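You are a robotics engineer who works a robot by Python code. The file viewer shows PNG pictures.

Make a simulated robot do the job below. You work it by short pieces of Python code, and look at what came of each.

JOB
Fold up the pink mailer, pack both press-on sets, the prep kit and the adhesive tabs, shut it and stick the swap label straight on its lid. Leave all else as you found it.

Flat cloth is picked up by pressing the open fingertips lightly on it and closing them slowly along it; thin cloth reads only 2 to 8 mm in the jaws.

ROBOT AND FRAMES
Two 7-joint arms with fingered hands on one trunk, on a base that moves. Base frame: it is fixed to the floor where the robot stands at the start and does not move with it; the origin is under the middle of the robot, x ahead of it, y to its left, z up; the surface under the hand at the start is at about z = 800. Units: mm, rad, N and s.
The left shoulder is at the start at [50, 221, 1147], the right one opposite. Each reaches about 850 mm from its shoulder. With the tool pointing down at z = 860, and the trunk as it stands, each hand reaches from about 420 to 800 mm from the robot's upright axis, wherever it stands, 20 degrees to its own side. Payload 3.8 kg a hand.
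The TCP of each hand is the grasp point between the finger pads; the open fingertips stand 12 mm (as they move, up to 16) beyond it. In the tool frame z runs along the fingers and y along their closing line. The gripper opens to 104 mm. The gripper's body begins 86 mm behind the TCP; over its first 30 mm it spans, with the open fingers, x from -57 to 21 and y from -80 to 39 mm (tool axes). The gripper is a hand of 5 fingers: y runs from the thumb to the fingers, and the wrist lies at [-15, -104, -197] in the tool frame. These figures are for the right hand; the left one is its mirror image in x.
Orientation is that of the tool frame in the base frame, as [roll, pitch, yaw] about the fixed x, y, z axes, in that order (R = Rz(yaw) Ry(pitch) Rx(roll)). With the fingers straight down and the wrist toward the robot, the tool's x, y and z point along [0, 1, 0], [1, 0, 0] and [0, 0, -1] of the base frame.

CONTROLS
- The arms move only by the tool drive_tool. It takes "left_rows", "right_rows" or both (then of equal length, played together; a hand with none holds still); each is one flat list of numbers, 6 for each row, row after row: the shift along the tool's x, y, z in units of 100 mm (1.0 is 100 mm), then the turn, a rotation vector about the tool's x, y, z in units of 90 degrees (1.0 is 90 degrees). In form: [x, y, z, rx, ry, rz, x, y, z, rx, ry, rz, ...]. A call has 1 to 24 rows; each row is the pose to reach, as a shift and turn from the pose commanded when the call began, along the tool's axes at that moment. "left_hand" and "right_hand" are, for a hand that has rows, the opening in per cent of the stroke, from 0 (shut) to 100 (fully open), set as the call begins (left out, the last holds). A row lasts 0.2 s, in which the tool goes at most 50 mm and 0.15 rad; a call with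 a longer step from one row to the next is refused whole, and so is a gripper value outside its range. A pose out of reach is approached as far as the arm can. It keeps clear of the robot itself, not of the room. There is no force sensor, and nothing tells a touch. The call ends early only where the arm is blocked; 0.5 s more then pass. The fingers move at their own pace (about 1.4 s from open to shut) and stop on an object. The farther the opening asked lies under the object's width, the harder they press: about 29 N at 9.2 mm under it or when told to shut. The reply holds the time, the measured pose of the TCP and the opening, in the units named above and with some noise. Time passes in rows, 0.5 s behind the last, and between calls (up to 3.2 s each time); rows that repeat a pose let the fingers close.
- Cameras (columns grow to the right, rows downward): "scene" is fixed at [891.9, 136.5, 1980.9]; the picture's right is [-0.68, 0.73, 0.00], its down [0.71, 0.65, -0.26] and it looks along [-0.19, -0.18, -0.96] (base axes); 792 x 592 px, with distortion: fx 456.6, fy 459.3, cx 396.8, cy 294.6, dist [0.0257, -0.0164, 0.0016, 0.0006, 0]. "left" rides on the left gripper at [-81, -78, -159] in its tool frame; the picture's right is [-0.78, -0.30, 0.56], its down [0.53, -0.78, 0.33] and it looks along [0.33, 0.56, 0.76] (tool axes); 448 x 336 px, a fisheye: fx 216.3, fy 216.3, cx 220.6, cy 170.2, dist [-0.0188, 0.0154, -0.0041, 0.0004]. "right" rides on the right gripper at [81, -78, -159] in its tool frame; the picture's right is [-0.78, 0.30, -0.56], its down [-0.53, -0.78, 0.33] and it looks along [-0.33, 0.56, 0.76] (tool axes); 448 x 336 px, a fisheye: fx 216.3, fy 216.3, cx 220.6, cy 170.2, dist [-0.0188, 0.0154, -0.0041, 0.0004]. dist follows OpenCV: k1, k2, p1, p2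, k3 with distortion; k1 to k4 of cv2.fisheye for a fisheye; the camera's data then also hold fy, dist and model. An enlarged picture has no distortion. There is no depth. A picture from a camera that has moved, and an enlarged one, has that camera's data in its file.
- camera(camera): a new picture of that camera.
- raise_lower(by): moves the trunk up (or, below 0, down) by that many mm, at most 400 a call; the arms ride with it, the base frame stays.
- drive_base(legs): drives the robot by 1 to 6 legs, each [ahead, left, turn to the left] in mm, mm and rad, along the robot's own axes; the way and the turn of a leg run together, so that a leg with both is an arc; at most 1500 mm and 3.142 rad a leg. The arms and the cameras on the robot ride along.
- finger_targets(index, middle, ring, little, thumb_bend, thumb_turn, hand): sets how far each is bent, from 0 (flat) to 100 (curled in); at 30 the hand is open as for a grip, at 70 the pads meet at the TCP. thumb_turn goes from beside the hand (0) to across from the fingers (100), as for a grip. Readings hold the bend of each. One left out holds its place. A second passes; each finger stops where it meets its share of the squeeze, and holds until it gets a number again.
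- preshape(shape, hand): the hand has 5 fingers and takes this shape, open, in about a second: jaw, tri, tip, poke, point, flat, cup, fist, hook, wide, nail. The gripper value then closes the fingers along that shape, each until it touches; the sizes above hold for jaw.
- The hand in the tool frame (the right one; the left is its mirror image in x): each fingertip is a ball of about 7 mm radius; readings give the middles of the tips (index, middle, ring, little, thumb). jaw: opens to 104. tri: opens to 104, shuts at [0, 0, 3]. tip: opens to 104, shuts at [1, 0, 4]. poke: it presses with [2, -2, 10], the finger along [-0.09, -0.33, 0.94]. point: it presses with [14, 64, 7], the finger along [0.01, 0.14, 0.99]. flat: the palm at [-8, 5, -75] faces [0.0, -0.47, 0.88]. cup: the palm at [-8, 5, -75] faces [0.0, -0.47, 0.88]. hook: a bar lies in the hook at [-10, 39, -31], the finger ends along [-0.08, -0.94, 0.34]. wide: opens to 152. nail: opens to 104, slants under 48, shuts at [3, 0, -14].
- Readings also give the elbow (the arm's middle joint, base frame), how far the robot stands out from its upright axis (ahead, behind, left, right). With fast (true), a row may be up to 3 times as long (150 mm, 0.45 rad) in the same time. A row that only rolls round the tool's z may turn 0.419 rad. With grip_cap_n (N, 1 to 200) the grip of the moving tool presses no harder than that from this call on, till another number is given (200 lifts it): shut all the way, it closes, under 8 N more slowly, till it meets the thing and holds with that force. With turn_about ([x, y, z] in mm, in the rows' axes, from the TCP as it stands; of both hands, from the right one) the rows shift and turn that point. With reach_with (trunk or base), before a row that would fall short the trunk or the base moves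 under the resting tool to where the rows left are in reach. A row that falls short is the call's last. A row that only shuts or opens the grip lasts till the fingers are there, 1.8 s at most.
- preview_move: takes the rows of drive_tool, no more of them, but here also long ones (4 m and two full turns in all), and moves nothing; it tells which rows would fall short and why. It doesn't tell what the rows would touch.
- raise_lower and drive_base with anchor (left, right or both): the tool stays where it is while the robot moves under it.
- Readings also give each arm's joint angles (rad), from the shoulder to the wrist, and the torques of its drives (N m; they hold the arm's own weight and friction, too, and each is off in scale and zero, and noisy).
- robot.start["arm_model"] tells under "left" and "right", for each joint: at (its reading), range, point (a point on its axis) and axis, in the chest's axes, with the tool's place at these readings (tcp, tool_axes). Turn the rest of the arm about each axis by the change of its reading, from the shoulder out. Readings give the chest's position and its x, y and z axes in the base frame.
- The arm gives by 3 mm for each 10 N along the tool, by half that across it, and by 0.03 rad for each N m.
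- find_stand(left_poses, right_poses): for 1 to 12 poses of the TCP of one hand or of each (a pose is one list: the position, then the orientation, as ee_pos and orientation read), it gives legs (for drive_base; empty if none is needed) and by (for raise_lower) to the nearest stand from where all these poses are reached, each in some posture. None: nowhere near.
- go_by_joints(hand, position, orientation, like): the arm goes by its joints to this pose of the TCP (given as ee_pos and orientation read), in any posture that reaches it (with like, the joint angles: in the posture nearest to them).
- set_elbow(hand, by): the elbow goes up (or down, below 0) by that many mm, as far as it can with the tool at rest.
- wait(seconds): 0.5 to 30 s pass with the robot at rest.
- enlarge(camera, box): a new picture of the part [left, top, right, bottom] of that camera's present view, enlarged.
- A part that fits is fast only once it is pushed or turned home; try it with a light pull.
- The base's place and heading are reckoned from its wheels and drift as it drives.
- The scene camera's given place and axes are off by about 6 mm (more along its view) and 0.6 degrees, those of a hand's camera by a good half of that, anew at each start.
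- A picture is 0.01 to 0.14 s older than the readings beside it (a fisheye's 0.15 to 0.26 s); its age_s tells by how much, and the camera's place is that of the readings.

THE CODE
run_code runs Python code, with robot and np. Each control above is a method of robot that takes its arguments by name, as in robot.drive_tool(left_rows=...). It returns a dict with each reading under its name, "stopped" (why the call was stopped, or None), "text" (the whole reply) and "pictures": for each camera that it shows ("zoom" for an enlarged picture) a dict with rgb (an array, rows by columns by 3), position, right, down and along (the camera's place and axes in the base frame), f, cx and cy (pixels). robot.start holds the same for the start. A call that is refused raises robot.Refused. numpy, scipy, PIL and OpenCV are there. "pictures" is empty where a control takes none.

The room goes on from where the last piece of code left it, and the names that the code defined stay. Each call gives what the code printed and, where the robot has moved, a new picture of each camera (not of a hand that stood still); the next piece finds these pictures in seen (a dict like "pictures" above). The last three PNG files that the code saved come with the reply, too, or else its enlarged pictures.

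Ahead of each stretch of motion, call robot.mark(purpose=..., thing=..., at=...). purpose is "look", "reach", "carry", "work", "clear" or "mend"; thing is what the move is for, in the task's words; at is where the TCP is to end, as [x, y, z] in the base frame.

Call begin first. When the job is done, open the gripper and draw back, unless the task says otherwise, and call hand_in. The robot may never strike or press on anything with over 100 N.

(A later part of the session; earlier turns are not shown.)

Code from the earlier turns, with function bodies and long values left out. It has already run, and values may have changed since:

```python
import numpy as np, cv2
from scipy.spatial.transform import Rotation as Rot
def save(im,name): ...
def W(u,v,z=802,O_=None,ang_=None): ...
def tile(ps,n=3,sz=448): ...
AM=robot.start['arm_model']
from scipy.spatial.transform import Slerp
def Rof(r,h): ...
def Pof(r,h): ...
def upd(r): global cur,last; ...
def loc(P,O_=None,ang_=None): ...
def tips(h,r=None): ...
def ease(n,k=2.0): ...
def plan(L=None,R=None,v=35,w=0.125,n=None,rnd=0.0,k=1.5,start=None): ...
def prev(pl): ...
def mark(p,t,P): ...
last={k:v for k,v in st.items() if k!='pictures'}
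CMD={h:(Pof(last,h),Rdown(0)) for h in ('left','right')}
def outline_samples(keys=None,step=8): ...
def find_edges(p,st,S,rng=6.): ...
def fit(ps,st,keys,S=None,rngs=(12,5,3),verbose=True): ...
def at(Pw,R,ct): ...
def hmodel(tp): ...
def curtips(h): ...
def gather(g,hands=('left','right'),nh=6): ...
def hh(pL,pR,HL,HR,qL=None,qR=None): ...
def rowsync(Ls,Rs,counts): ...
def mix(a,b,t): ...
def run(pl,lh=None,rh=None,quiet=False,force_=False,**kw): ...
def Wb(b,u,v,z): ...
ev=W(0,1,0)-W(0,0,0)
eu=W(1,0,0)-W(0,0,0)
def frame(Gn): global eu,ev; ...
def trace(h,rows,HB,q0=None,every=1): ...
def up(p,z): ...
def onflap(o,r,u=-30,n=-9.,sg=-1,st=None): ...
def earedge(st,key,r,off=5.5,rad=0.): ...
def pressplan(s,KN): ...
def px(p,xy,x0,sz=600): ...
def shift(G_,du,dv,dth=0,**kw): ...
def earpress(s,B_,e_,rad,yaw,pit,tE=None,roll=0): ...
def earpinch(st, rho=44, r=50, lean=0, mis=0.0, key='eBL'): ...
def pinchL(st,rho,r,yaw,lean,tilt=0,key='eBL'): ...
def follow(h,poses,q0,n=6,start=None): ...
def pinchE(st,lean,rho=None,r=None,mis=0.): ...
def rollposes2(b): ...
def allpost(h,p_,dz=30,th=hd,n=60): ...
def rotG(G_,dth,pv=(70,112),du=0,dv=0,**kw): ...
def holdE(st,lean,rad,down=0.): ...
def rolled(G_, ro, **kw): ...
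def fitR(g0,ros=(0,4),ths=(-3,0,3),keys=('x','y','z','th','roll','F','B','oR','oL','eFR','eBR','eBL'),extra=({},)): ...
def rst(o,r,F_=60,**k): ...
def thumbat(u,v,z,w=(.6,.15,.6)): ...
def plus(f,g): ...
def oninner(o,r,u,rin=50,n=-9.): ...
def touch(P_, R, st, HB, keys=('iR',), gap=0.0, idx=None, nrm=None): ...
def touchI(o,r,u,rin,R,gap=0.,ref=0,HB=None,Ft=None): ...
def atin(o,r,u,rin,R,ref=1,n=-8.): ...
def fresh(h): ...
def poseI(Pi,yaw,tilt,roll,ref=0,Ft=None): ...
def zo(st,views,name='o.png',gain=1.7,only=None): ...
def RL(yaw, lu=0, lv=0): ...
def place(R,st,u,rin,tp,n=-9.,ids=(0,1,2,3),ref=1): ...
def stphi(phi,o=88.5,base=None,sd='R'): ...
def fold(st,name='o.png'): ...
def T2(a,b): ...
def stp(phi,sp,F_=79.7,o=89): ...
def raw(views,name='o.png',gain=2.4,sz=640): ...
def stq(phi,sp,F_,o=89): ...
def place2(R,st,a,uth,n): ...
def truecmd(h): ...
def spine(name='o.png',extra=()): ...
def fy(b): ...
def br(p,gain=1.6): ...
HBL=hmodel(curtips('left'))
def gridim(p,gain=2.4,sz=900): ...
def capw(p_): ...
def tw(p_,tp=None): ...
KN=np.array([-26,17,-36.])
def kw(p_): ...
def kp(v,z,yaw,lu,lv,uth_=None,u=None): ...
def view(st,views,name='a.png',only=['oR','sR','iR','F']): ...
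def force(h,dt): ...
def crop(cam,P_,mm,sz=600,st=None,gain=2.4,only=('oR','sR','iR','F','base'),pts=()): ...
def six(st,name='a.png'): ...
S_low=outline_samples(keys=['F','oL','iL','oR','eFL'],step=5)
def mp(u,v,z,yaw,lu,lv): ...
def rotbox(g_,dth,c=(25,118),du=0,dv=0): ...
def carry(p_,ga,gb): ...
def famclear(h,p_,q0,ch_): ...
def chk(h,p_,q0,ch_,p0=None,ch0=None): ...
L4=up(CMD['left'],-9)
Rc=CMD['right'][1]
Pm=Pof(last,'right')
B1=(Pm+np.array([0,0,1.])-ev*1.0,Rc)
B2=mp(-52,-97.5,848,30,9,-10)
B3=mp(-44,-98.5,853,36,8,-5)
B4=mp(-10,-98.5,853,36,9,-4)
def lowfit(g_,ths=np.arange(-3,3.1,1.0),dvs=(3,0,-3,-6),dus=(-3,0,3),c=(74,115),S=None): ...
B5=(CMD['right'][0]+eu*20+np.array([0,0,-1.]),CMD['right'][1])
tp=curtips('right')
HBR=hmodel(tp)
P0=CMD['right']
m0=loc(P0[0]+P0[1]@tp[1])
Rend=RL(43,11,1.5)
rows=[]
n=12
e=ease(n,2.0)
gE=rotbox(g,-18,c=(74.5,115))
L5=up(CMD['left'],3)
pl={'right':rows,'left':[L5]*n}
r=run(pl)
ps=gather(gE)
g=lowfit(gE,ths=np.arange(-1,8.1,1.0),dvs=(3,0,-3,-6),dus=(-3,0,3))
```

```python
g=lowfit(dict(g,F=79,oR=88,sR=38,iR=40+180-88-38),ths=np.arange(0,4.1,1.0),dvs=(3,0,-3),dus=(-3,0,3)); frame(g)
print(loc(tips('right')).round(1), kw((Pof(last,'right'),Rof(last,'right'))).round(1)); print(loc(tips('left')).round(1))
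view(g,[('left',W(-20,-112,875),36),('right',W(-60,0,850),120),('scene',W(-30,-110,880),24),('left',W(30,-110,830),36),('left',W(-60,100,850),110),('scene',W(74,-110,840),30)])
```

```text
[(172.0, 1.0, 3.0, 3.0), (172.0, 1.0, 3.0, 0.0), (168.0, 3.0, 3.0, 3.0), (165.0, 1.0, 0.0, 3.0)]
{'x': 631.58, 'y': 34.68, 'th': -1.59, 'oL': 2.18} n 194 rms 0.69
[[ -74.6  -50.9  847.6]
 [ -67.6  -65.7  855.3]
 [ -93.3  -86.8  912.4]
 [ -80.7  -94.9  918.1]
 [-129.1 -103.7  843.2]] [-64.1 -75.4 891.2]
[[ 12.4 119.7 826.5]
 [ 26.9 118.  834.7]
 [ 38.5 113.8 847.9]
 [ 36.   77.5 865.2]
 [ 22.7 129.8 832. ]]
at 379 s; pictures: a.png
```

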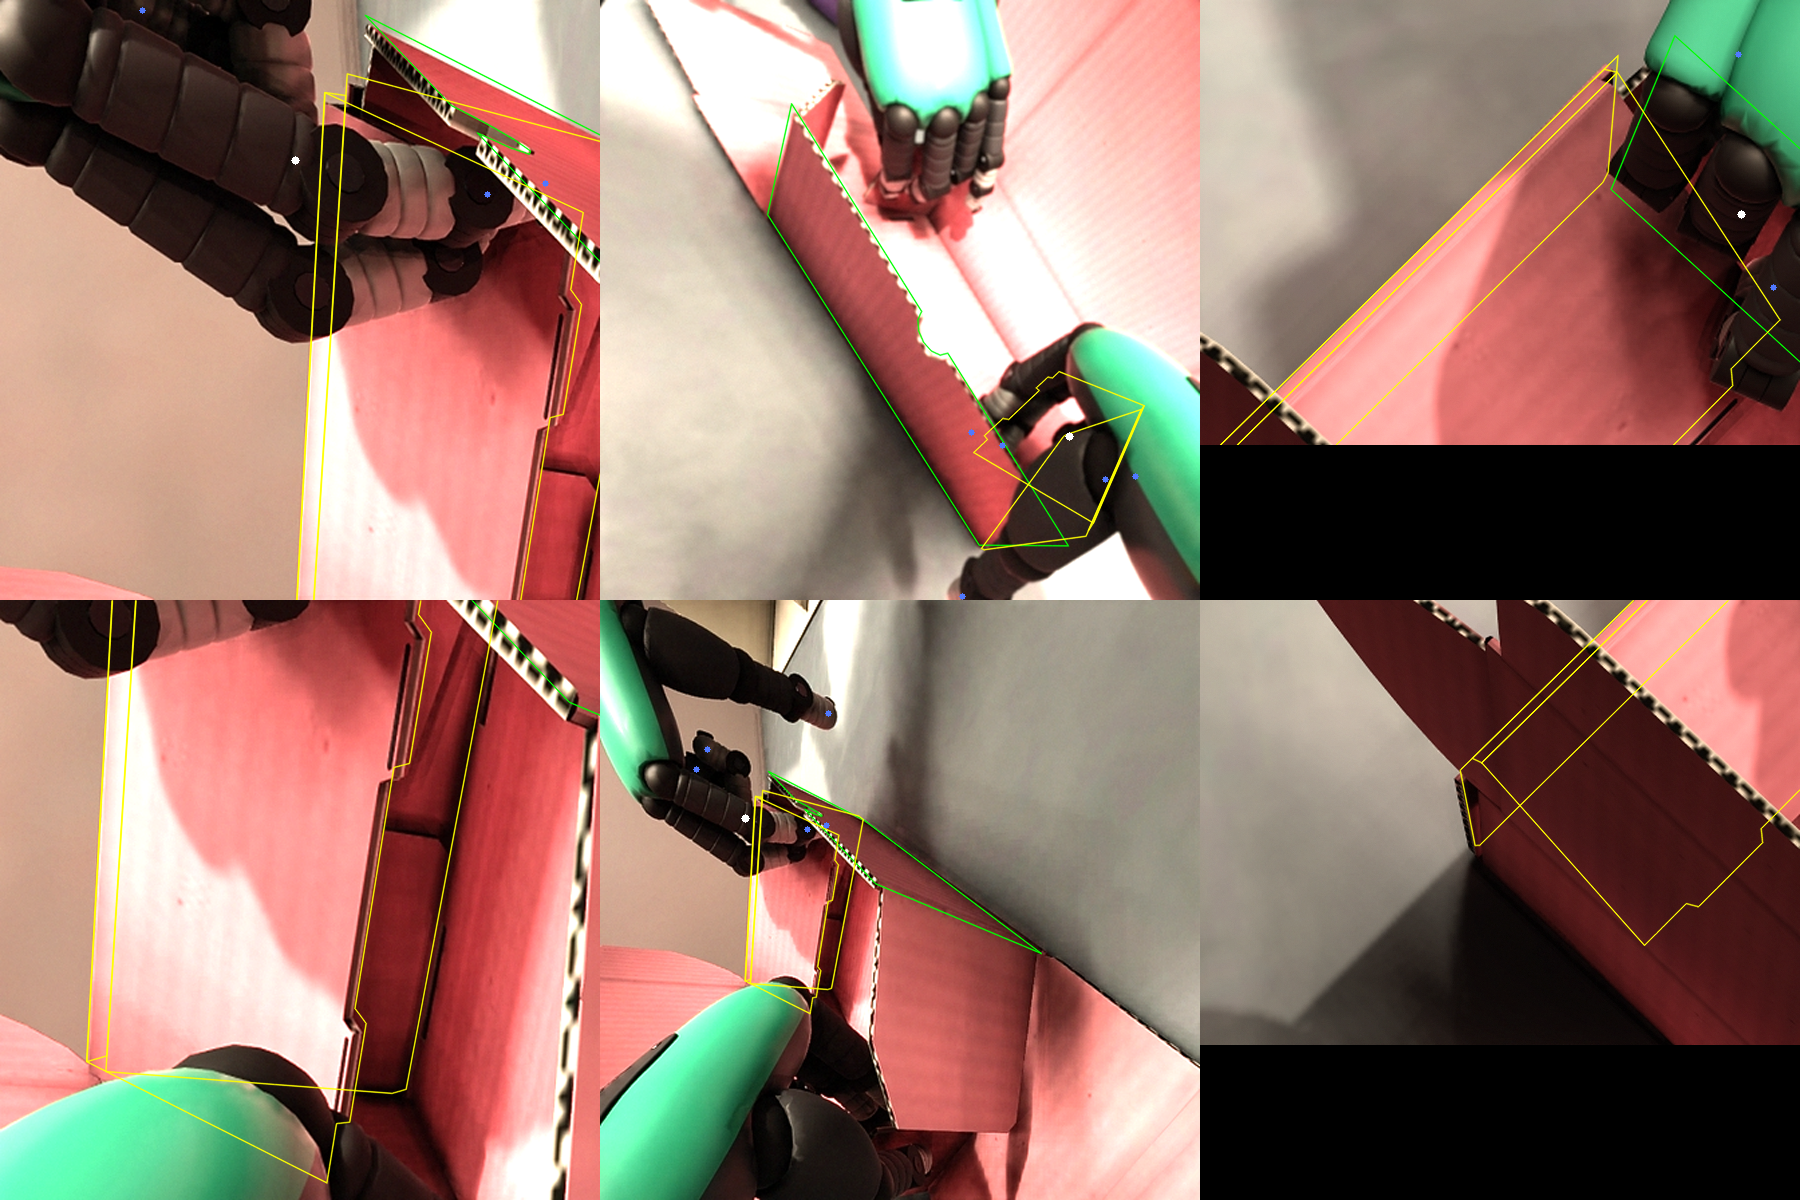

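```python
g=rotbox(g,0.4,c=(74.5,115)); frame(g)
tp=curtips('right'); HBR=hmodel(tp)
SH=np.array([-8.5,-56,-28.])
def sp(yaw,lu,lv,ush,vk,zk):
    p_=at(W(0,vk,zk),RL(yaw,lu,lv),KN); return (p_[0]+eu*(ush-loc(p_[0]+p_[1]@SH)[0]),p_[1])
A1=sp(24,6,4,-88.8,-91,895); A2=sp(8,4,7,-88.5,-115.5,894.5)
for b in (A1,A2): print(kw(b).round(1),tw(b)[[0,1,4]].round(1),loc(b[0]+b[1]@SH).round(1))
Z=at(W(kw(A2)[0],-111,867),RL(28,18,-14),KN)
L6=up(CMD['left'],-9)
pl=rowsync([L6,L6,L6],[mix(CMD['right'],A1,0.25),A1,A2],[2,5,6]); q=trace('right',pl['right'],HBR); prev(pl)
trace('right',[mix(up(A2,-18),Z,t) for t in np.linspace(0,1,7)],HBR,q0=q)
```

```text
[-16.2 -91.  895. ] [[ -28.5  -61.3  855.3]
 [ -22.   -77.2  860.8]
 [ -87.  -109.7  850.5]] [ -88.8 -103.6  878.4]
[ -14.5 -115.5  894.5] [[ -20.2  -80.4  857.8]
 [ -18.   -97.9  861.8]
 [ -89.8 -110.8  853.9]] [ -88.5 -106.8  882.3]
['50(9)', '49(9)', '49(9)', '48(9)', '48(9)', '49(9)', '50(9)', '50(9)', '50(9)', '50(9)', '50(9)', '50(9)', '50(9)'] [ 1.27 -0.07 -1.68  0.88 -2.24  0.64 -2.31] [ 213. -266. 1142.]
PREVIEW every row is in reach
left fingertips at the last pose, as now bent (base frame): [[645.0, 155.0, 814.0], [660.0, 152.0, 822.0], [671.0, 148.0, 835.0], [668.0, 113.0, 853.0], [656.0, 165.0, 820.0]]
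right fingertips at the last pose, as now bent (base frame): [[610.0, -45.0, 858.0], [612.0, -64.0, 862.0], [587.0, -86.0, 918.0], [595.0, -99.0, 920.0], [541.0, -75.0, 854.0]]
['53(9)', '54(9)', '55(9)', '56(9)', '57(9)', '57(9)', '58(9)'] [ 1.27 -0.1  -1.89  0.87 -2.58  0.52 -2.42] [ 212. -256. 1135.]
at 379 s; pictures: scene
```

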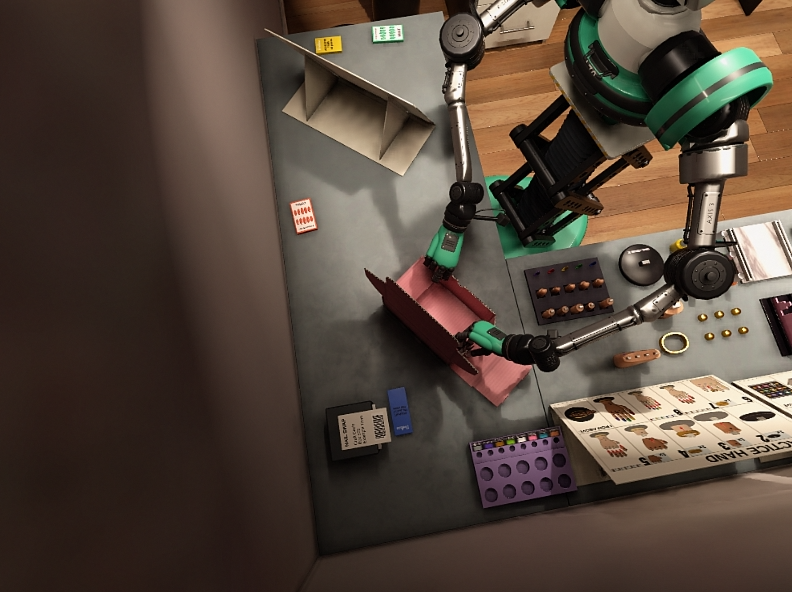

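```python
r=upd(robot.finger_targets(middle=63,hand='right')); print(r['right_bend'],r['right_fingertips'])
tp=curtips('right'); HBR=hmodel(tp)
A1=sp(24,6,4,-88.8,-91,895); A2=sp(8,4,8,-88.5,-114.0,894)
print(kw(A2).round(1),tw(A2)[[0,1,4]].round(1))
pl=rowsync([L6,L6,L6],[mix(CMD['right'],A1,0.25),A1,A2],[2,5,6])
mark('mend','pink mailer: lock the right side wall',A2[0])
r=run(pl,grip_cap_n=200); print(r['right_bend'],r['right_fingertips'])
g=dict(g,F=87,oR=88.5,sR=44,iR=64+180-88.5-44)
ps=gather(g); g=lowfit(g,ths=np.arange(-1,4.1,1.0),dvs=(3,0,-3),dus=(-3,0,3)); frame(g)
print(loc(tips('right')).round(1), kw((Pof(last,'right'),Rof(last,'right'))).round(1), kw(CMD['right']).round(1))
view(g,[('left',W(-30,-112,875),36),('right',W(-60,-60,860),90),('scene',W(-10,-110,880),24),('left',W(30,-110,830),36),('left',W(-60,100,850),110),('scene',W(74,-110,840),30)])
```

```text
[66.0, 66.0, 99.0, 99.0, 35.0, 100.0] [[5.3, 12.8, 4.2], [-12.2, 17.9, -2.1], [-24.9, -10.4, -62.1], [-38.4, -2.5, -65.1], [-15.5, -58.2, -0.8]]
[ -14.5 -114.   894. ] [[ -20.2  -78.2  857.9]
 [ -13.2  -95.6  862.4]
 [ -87.8 -108.4  854. ]]
L loc [ 14.8 122.6 830.5] dev [ 1.1  1.  10.8] drot [-0.3 -1.1  0.1] open 0.0 q [ 0.66  1.04 -0.88  1.2   2.06 -0.76 -2.09] elb [ 294.  381. 1117.]
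R loc [-33.8 -86.2 860.5] dev [-1.4 -0.5  0.2] drot [ 0.2 -0.3  0.3] open 52.1 q [ 1.24 -0.06 -1.63  0.89 -2.26  0.64 -2.34] elb [ 212. -264. 1134.]
  sign clr 48 chest [-16.0, 4.9, 1245.5] t 383.8 stopped None
[66.0, 62.0, 99.0, 99.0, 38.0, 100.0] [[5.3, 12.8, 4.2], [-12.5, 21.0, -1.7], [-24.9, -10.4, -62.1], [-38.4, -2.5, -65.1], [-14.9, -50.4, -0.6]]
[(137.0, 1.0, 3.0, 3.0), (116.0, -1.0, 3.0, 0.0), (113.0, -1.0, 3.0, -3.0), (113.0, 0.0, 0.0, 0.0)]
{'x': 638.34, 'y': 37.14, 'th': -1.18, 'oL': 1.96} n 151 rms 0.91
[[ -27.5  -81.8  858.3]
 [ -17.3  -99.   862.5]
 [ -51.  -124.   917.5]
 [ -41.4 -136.6  919.5]
 [ -87.3 -110.7  854.4]] [ -21.8 -117.7  894.2] [ -20.4 -117.1  894. ]
at 384 s; pictures: scene, right, a.png
```

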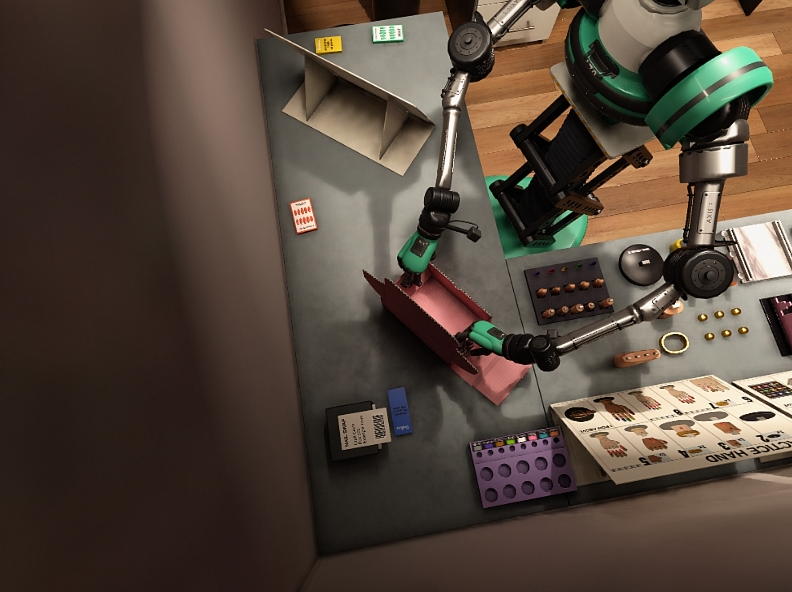

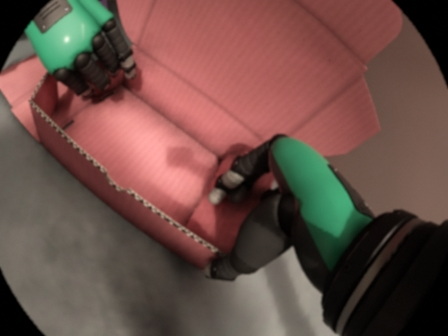

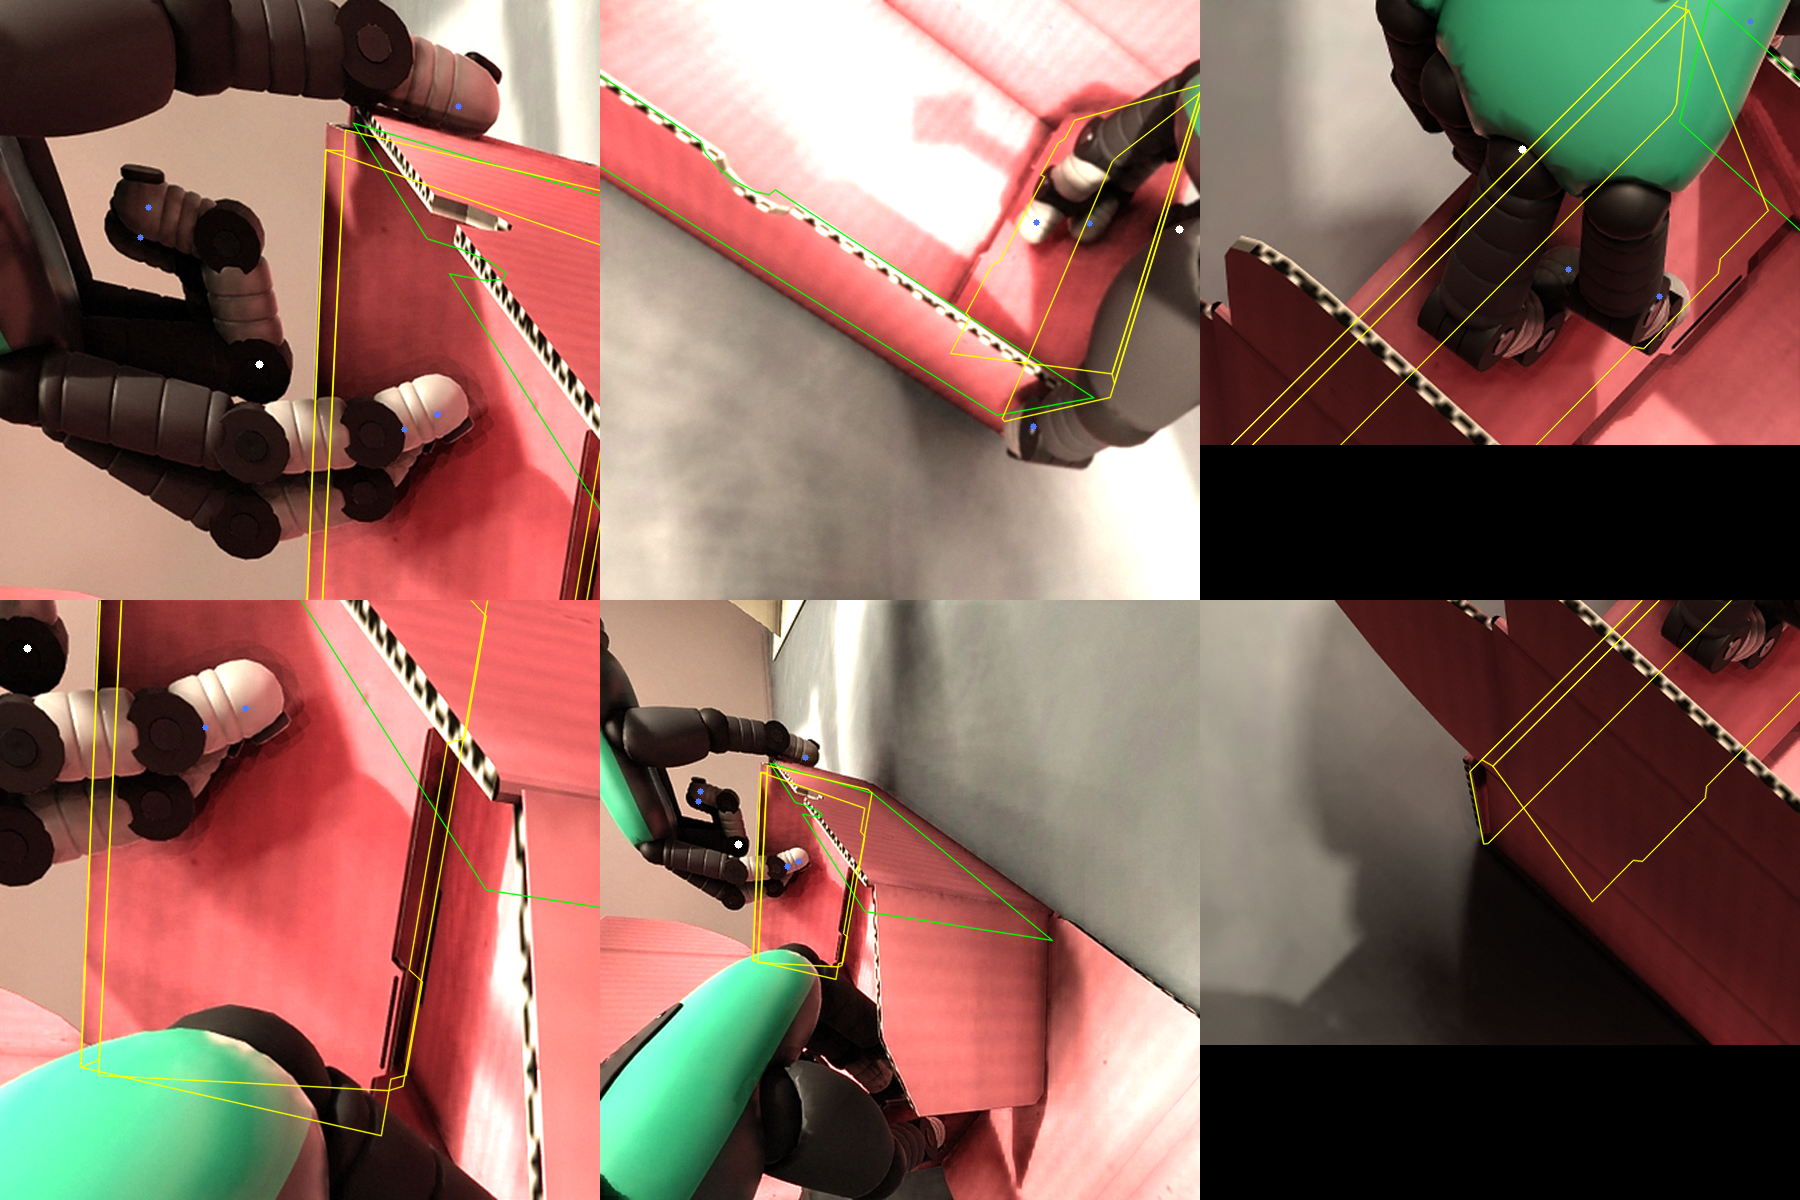

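```python
ga=rotbox(dict(g,x=631.58,y=34.68,th=-1.59,oL=2),0.4,c=(74.5,115))
S_fl=outline_samples(keys=['oL','iL'],step=4)
gb=fit(ps,ga,['x','y','th','oL'],S=S_fl,rngs=(5,3,2))
gb=fit(ps,gb,['F'],S=outline_samples(keys=['F'],step=5),rngs=(5,3))
g=dict(gb,sR=44,iR=60+180-88.5-44); frame(g); print(fresh('right').round(1))
print(loc(tips('right')).round(1), kw((Pof(last,'right'),Rof(last,'right'))).round(1), kw(CMD['right']).round(1))
view(g,[('left',W(-30,-112,875),36),('right',W(-60,-60,860),90),('scene',W(-10,-110,880),24),('left',W(30,-110,830),36),('left',W(-60,100,850),110),('scene',W(74,-110,840),30)])
```

```text
{'x': 633.3, 'y': 32.97, 'th': -0.42, 'oL': 2.53} n 90 rms 0.63
{'F': 85.27} n 21 rms 0.62
[[  5.9  13.3   4.3]
 [-12.4  20.6  -1.5]
 [-25.1  -9.8 -61.5]
 [-37.6  -3.  -64.6]
 [-14.9 -51.4  -0.1]]
[[ -23.2  -76.5  858.3]
 [ -14.   -94.4  862.3]
 [ -46.9 -119.1  917. ]
 [ -38.8 -131.   919. ]
 [ -84.8 -105.3  853.9]] [ -18.4 -113.2  894.2] [ -17.  -112.6  894. ]
at 384 s; pictures: scene, a.png
```

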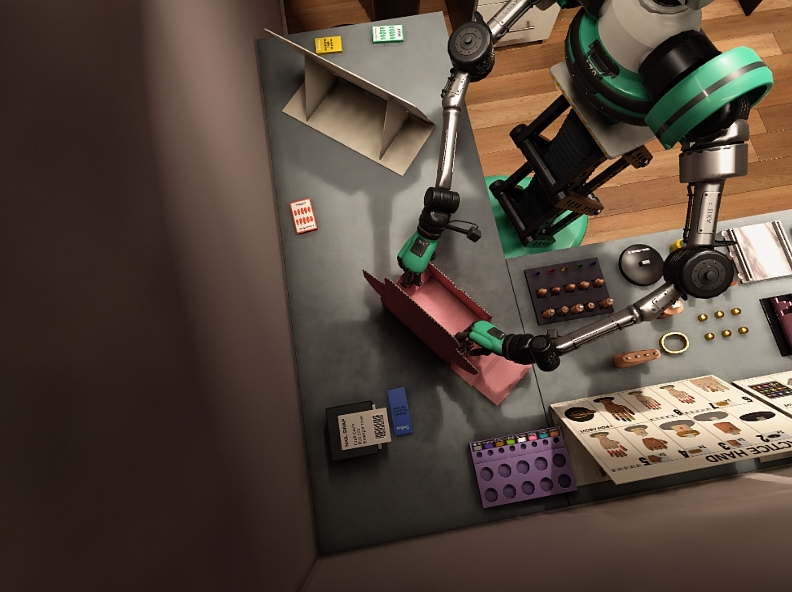

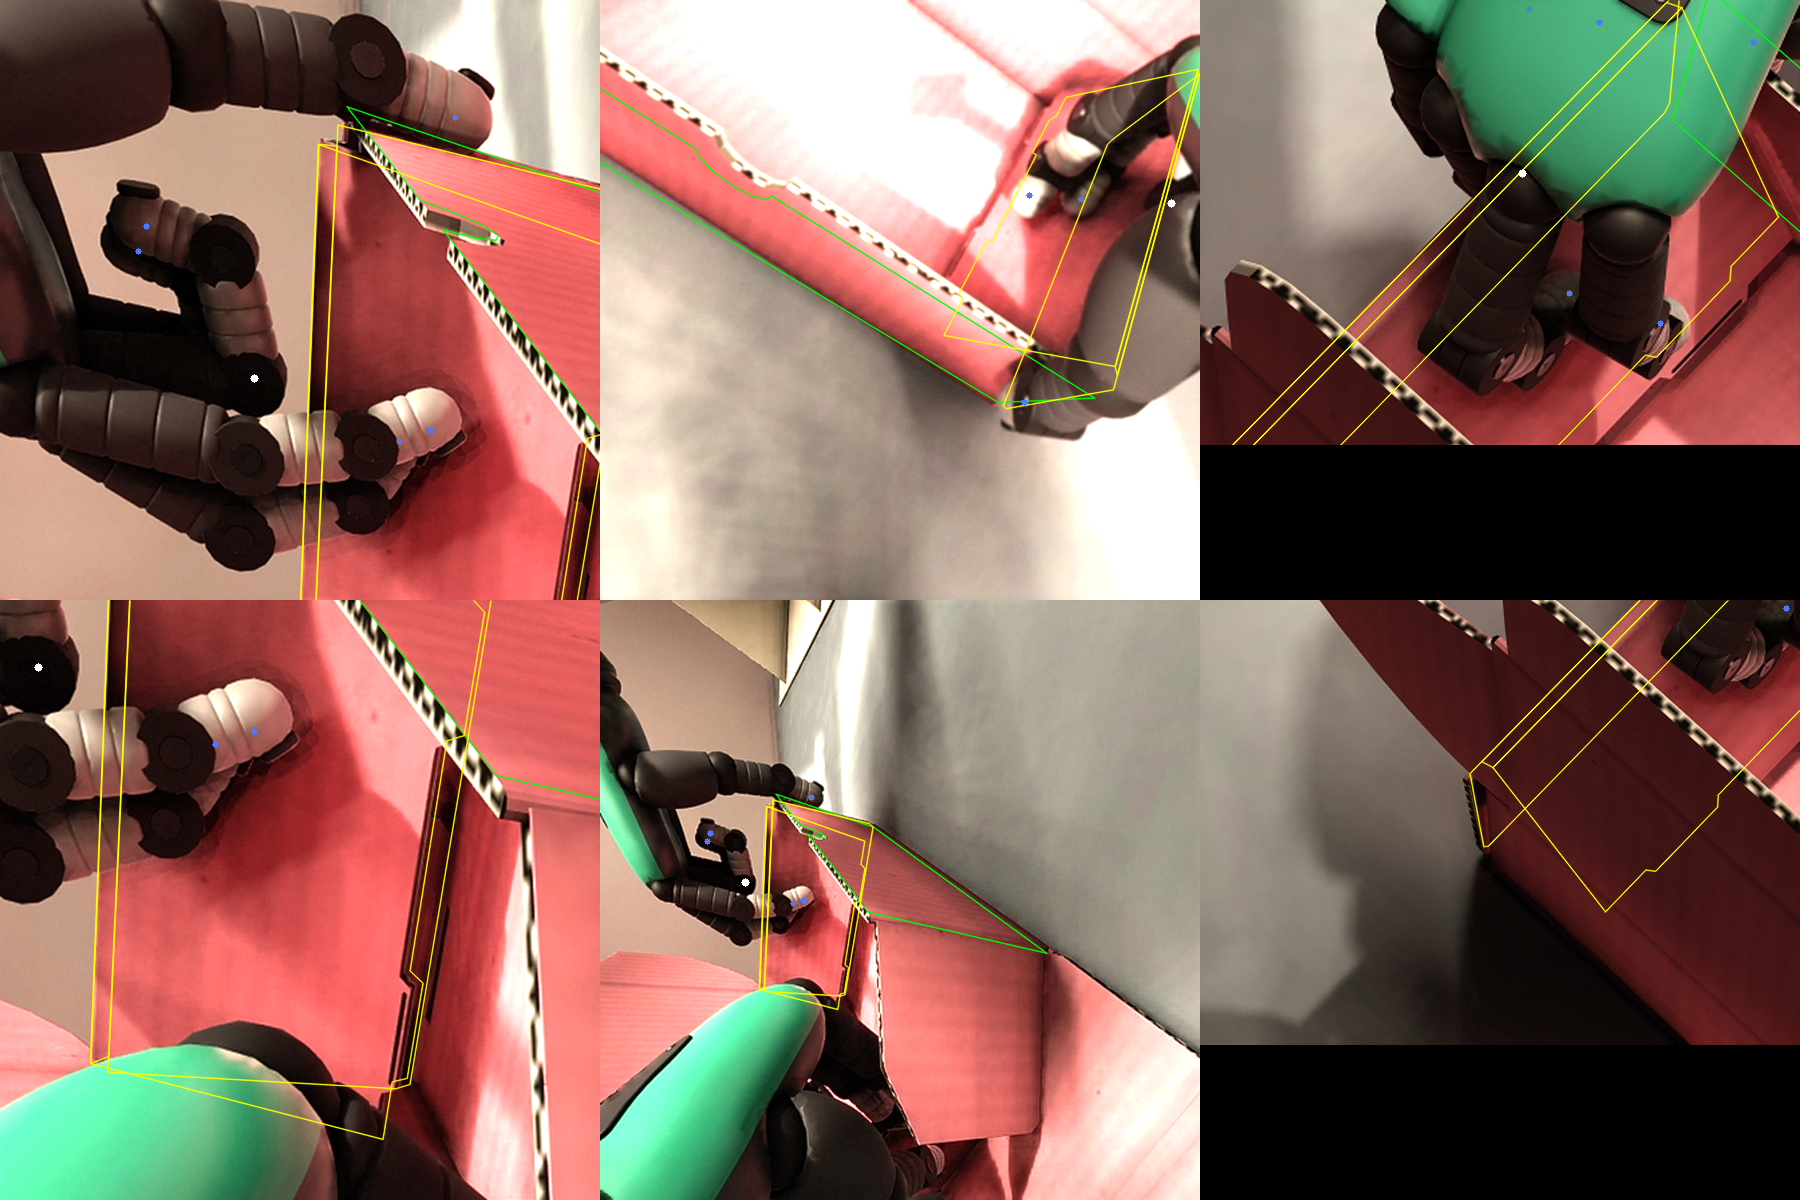

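```python
g['F']=89
r=upd(robot.finger_targets(middle=70,hand='right')); print(r['right_bend'],r['right_fingertips'])
tp=curtips('right'); uk=kw(CMD['right'])[0]-1.0
C1=at(W(uk,-113.3,888),RL(10,5,8),KN); C2=at(W(uk,-113.0,878),RL(12,6,5),KN)
print(tw(C1)[[1,4]].round(1))
t0=np.array(last['right_joint torques'])
r=run(rowsync(None,[C1,C2],[2,4]))
print(r['right_bend'],r['right_fingertips'],force('right',np.array(last['right_joint torques'])-t0))
print(loc(tips('right')).round(1), kw((Pof(last,'right'),Rof(last,'right'))).round(1), kw(CMD['right']).round(1))
st=stq(70,57,88,89)
view(st,[('left',W(-20,-112,875),26),('scene',W(-10,-110,880),20),('left',W(30,-110,830),36)])
```

```text
[66.0, 67.0, 99.0, 99.0, 36.0, 100.0] [[5.3, 12.8, 4.2], [-11.1, 14.4, 0.3], [-24.9, -10.4, -62.1], [-38.4, -2.5, -65.1], [-12.4, -53.6, 0.3]]
[[ -19.9  -94.1  853.7]
 [ -86.4 -106.3  846.1]]
L loc [ 15.4 123.6 830.5] dev [ 1.   1.1 10.8] drot [-0.2 -1.3  0.3] open 0.0 q [ 0.66  1.03 -0.88  1.2   2.06 -0.76 -2.09] elb [ 292.  386. 1115.]
R loc [-35.1 -85.9 849.5] dev [1.1 1.9 7.6] drot [-0.5 -1.2  0.2] open 55.1 q [ 1.24 -0.06 -1.67  0.89 -2.33  0.59 -2.37] elb [ 213. -265. 1132.]
  sign clr 49 chest [-18.0, 4.8, 1245.8] t 386.5 stopped None
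[66.0, 70.0, 100.0, 99.0, 36.0, 100.0] [[5.3, 12.8, 4.2], [-10.1, 9.7, 1.3], [-24.9, -10.4, -62.1], [-38.4, -2.5, -65.1], [-13.8, -55.4, 1.6]] [-1.7  1.1 11.1]
[[ -23.3  -77.8  847.4]
 [ -23.4  -93.7  849. ]
 [ -47.6 -117.2  908.2]
 [ -37.5 -129.   911.6]
 [ -85.7 -110.5  839.6]] [ -17.6 -110.7  886.1] [ -18. -113.  878.]
at 387 s; pictures: scene, right, a.png
```

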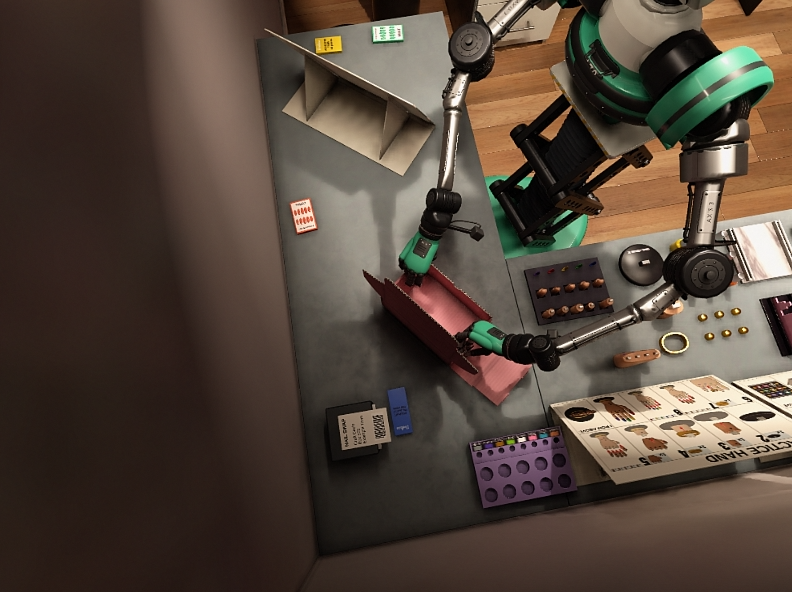

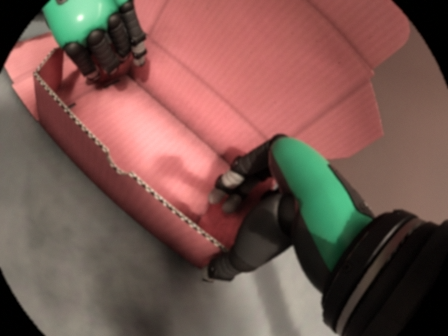

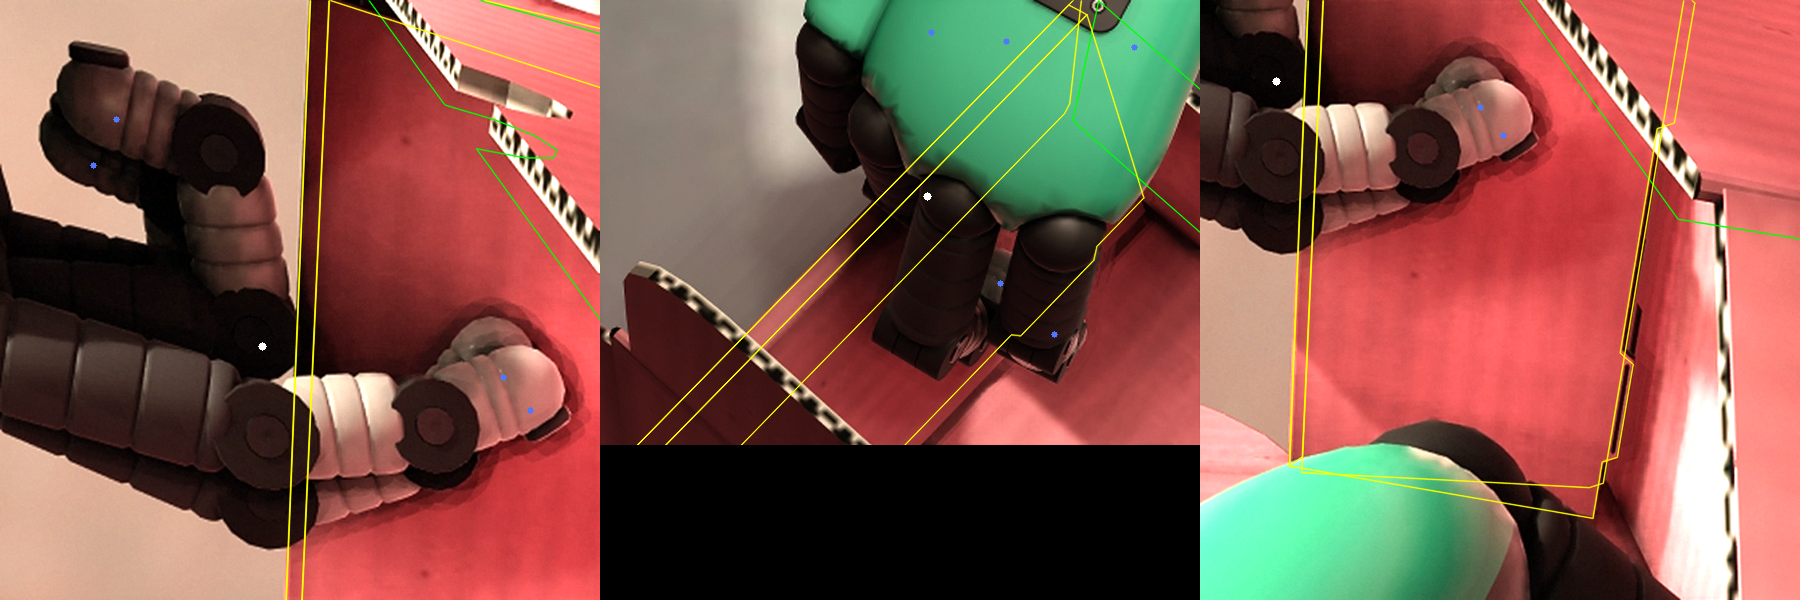

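```python
tp=curtips('right')
D1=at(W(uk-1.2,-112.6,875),RL(24,19,0),KN); D2=at(W(uk-2,-112.0,874.5),RL(28,24,-10.5),KN)
for b in (D1,D2): print(tw((b[0]+ev*3+[0,0,10],b[1]))[[1,4]].round(1))
pl=rowsync(None,[D1,D2],[5,5]); trace('right',pl['right'],HBR); prev(pl)
r=run(pl)
print(r['right_bend'],r['right_fingertips'],force('right',np.array(last['right_joint torques'])-t0))
print(loc(tips('right')).round(1), kw((Pof(last,'right'),Rof(last,'right'))).round(1), kw(CMD['right']).round(1))
st=stq(88,65,88,90)
def six(st,name='a.png'):
    ims=[crop('left',Wb(st,40,-112,806),28),crop('left',Wb(st,-25,-112,870),42,gain=3),crop('left',Wb(st,-72,-115,875),16,st=st,gain=4),crop('scene',Wb(st,0,-112,860),35,st=st,gain=1.3),crop('left',Wb(st,60,-112,875),16,st=st),crop('scene',Wb(st,76,-118,840),25,st=st,gain=2)]
    save(tile(ims,3,600),name)
six(st)
```

```text
[[ -19.5  -98.   845.5]
 [ -74.2 -127.9  826.3]]
[[ -17.5 -105.8  843.5]
 [ -68.3 -143.3  827.1]]
['48(9)', '46(9)', '44(9)', '43(9)', '41(9)', '42(9)', '43(9)', '44(9) m0.06', '46(9) m0.02', '47(9) m0.00'] [ 1.23 -0.03 -1.85  0.95 -2.86  0.46 -2.22] [ 202. -277. 1126.]
PREVIEW every row is in reach
right fingertips at the last pose, as now bent (base frame): [[612.0, -61.0, 826.0], [616.0, -76.0, 834.0], [580.0, -88.0, 890.0], [589.0, -94.0, 899.0], [564.0, -111.0, 817.0]]
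L loc [ 15.3 123.9 830.6] dev [ 0.9  1.4 10.9] drot [-0.3 -1.2  0.2] open 0.0 q [ 0.66  1.03 -0.88  1.19  2.06 -0.76 -2.09] elb [ 292.  383. 1113.]
R loc [ -32.9 -100.9  837.2] dev [-2.7  4.4  8.7] drot [-0.5 -0.2  0.3] open 53.5 q [ 1.33 -0.05 -2.    1.   -2.84  0.46 -2.06] elb [ 214. -275. 1150.]
  sign clr 52 chest [-19.5, 5.6, 1246.6] t 389.2 stopped None
[66.0, 70.0, 100.0, 99.0, 35.0, 100.0] [[5.3, 12.8, 4.2], [-10.1, 9.7, 1.3], [-24.8, -9.2, -63.2], [-38.4, -2.5, -65.1], [-13.1, -53.2, 0.6]] [-17.2   2.4  22.7]
[[ -23.1  -90.4  835. ]
 [ -20.2 -104.3  842.2]
 [ -55.5 -115.5  900.2]
 [ -45.  -122.9  908.5]
 [ -69.7 -140.2  827.2]] [ -22.8 -107.2  883.2] [ -20.  -112.   874.5]
at 389 s; pictures: scene, right, a.png
```

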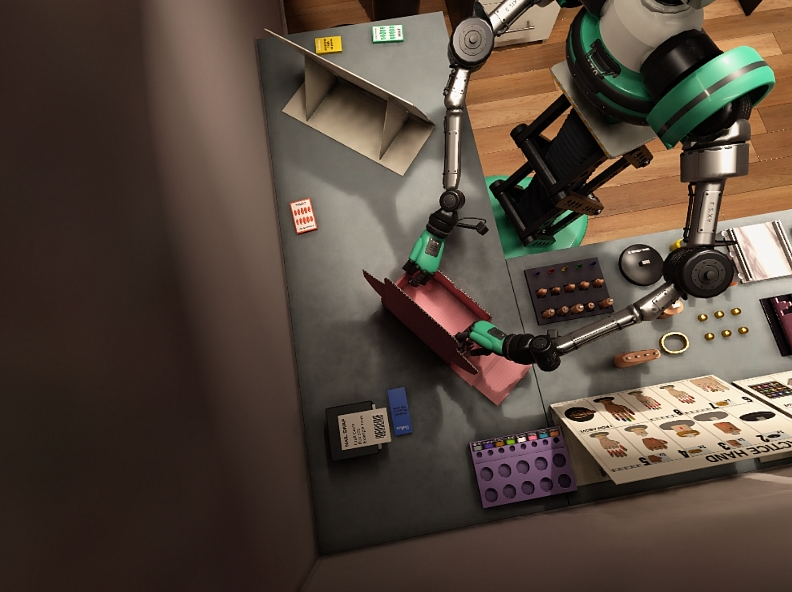

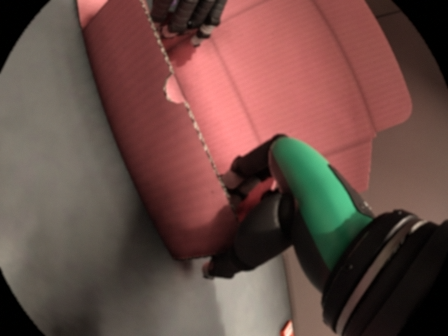

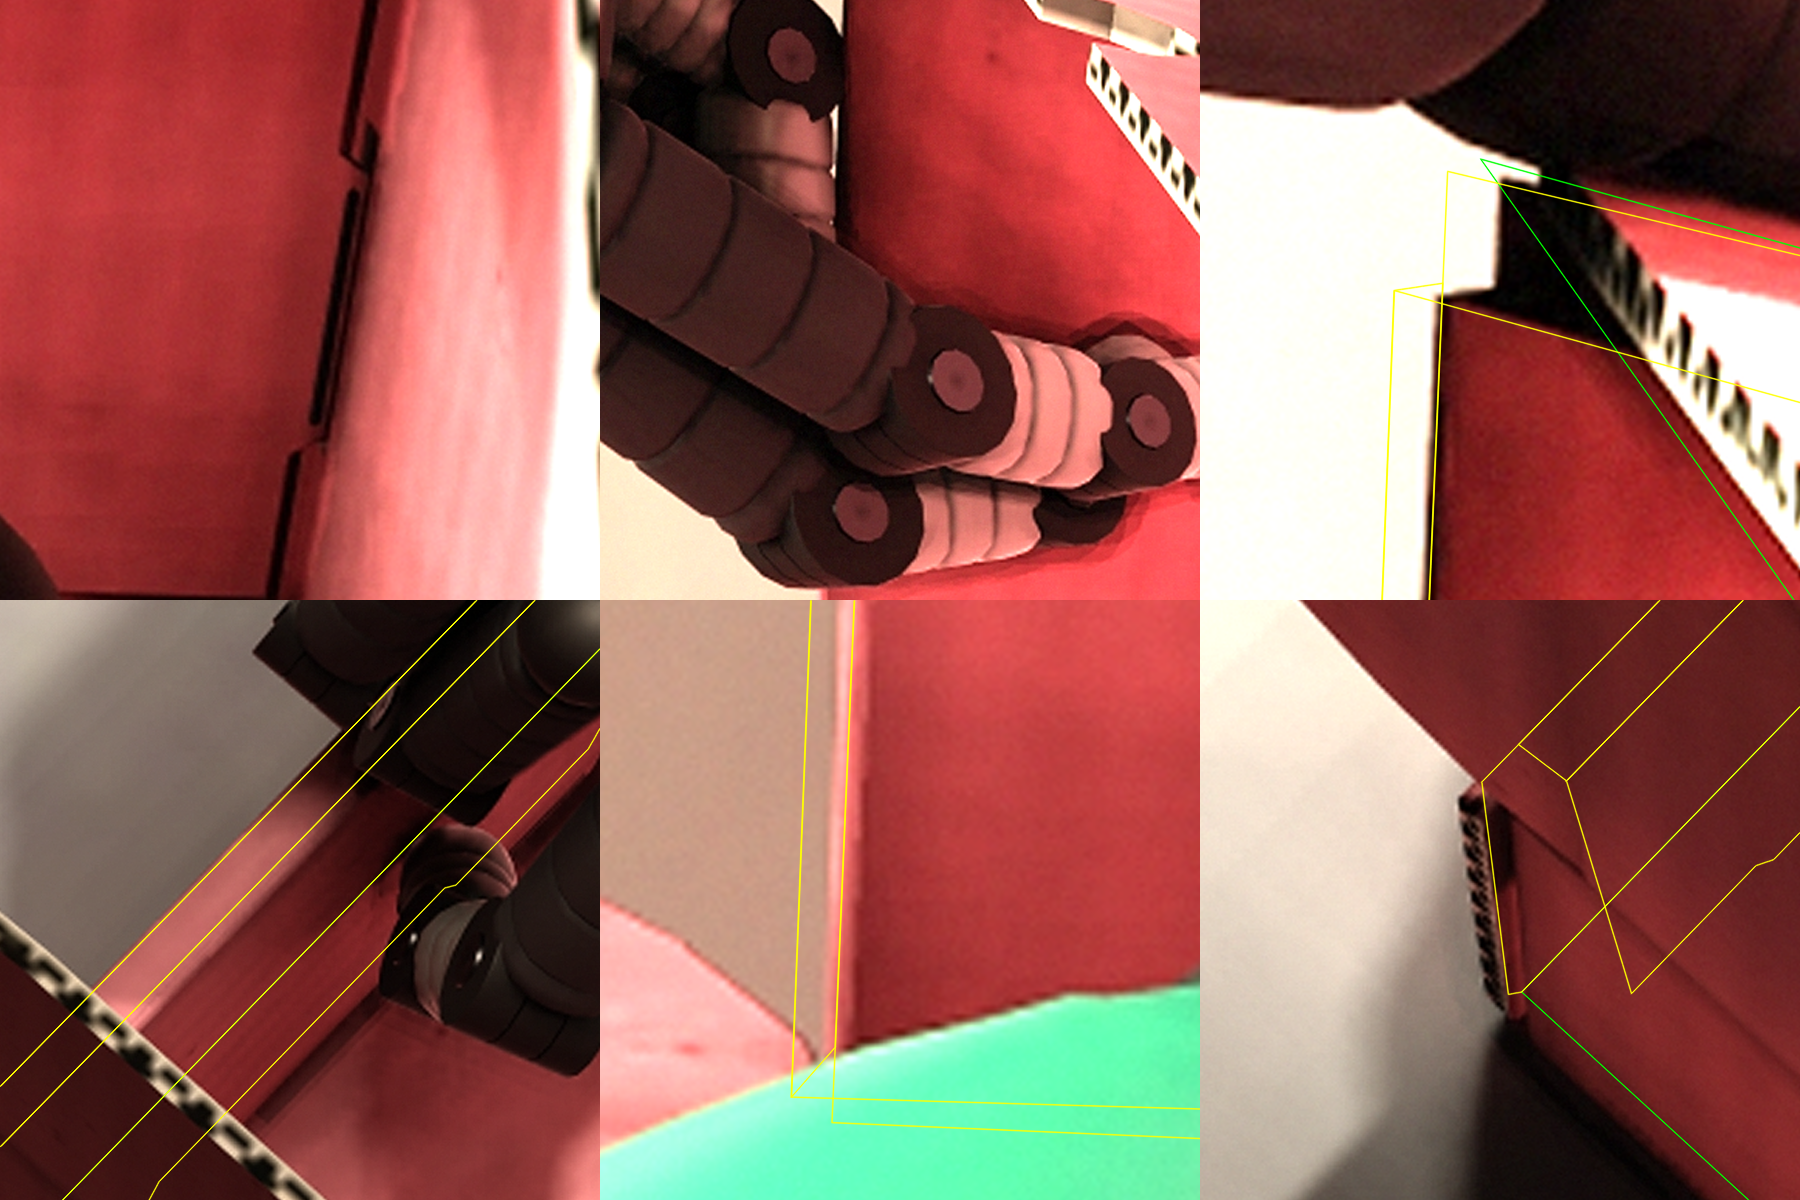

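```python
t0b=np.array(last['right_joint torques'])
D3=(CMD['right'][0]+ev*1.0-eu*1.0+[0,0,-10.5],CMD['right'][1])
mark('work','pink mailer: lock the right side wall',D3[0])
r=run(rowsync(None,[D3,D3],[4,1]))
print(r['right_bend'],r['right_fingertips'],force('right',np.array(last['right_joint torques'])-t0b))
print(loc(tips('right')).round(1), kw((Pof(last,'right'),Rof(last,'right'))).round(1), kw(CMD['right']).round(1))
six(stq(90,88,88,90))
```

```text
Traceback (most recent call last):
  File "code344", line 4, in <module>
    r=run(rowsync(None,[D3,D3],[4,1]))
  File "code106", line 10, in run
    if e*300>3: raise RuntimeError('IK fails for %s by %.0f at %s'%(h,e*300,loc(P).round()))
                ^^^^^^^^^^^^^^^^^^^^^^^^^^^^^^^^^^^^^^^^^^^^^^^^^^^^^^^^^^^^^^^^^^^^^^^^^^^^
RuntimeError: IK fails for right by 4 at [ -31. -104.  818.]
at 389 s; pictures: none, as the robot has not moved
```

```python
print(np.array(AM['right']['range']).round(2).T)
Pk=CMD['right'][0]+CMD['right'][1]@KN
D3=at(Pk+ev*1.0-eu*0.7+[0,0,-10.5],RL(29.5,22.5,-10),KN)
pl=rowsync(None,[D3,D3],[4,1]); trace('right',pl['right'],HBR); q=prev(pl)
if 'every row is in reach' in q['text']:
    r=run(pl,force_=True)
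    print(r['right_bend'],r['right_fingertips'],force('right',np.array(last['right_joint torques'])-t0b))
    print(loc(tips('right')).round(1), kw((Pof(last,'right'),Rof(last,'right'))).round(1), kw(CMD['right']).round(1))
    six(stq(90,88,88,90))
```

```text
[[-1.15 -0.4  -2.57  0.03 -2.86 -2.01 -3.  ]
 [ 2.97  2.57  2.57  2.51  2.86  2.01  3.  ]]
['51(9) m0.03', '51(9) m0.05', '52(9) m0.07', '52(9)', '52(9)'] [ 1.31 -0.09 -2.04  0.9  -2.78  0.38 -2.1 ] [ 210. -264. 1144.]
PREVIEW every row is in reach
right fingertips at the last pose, as now bent (base frame): [[609.0, -60.0, 816.0], [613.0, -75.0, 823.0], [580.0, -87.0, 882.0], [590.0, -94.0, 889.0], [563.0, -111.0, 809.0]]
L loc [ 15.1 123.8 830.5] dev [ 0.7  1.3 10.8] drot [-0.3 -1.2  0.2] open 0.0 q [ 0.66  1.03 -0.88  1.2   2.06 -0.76 -2.09] elb [ 292.  383. 1113.]
R loc [-32.5 -98.7 836.8] dev [-0.1  5.9 18.4] drot [-0.5 -1.   0.7] open 56.4 q [ 1.31 -0.04 -1.96  0.98 -2.79  0.44 -2.18] elb [ 214. -275. 1142.]
  sign clr 49 chest [-18.1, 5.8, 1244.5] t 390.7 stopped None
[66.0, 70.0, 100.0, 99.0, 36.0, 100.0] [[5.3, 12.8, 4.2], [-10.7, 9.0, 3.5], [-25.9, -8.1, -64.3], [-38.4, -2.5, -65.1], [-14.1, -55.6, 0.5]] [ 1.1 -0.5 16.1]
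[[ -23.1  -88.   834.4]
 [ -19.  -103.   839.7]
 [ -52.8 -113.8  901.8]
 [ -43.  -120.8  908.4]
 [ -69.9 -141.1  827.3]] [ -21.5 -104.6  882.7] [ -20.7 -111.   864. ]
at 391 s; pictures: scene, a.png
```

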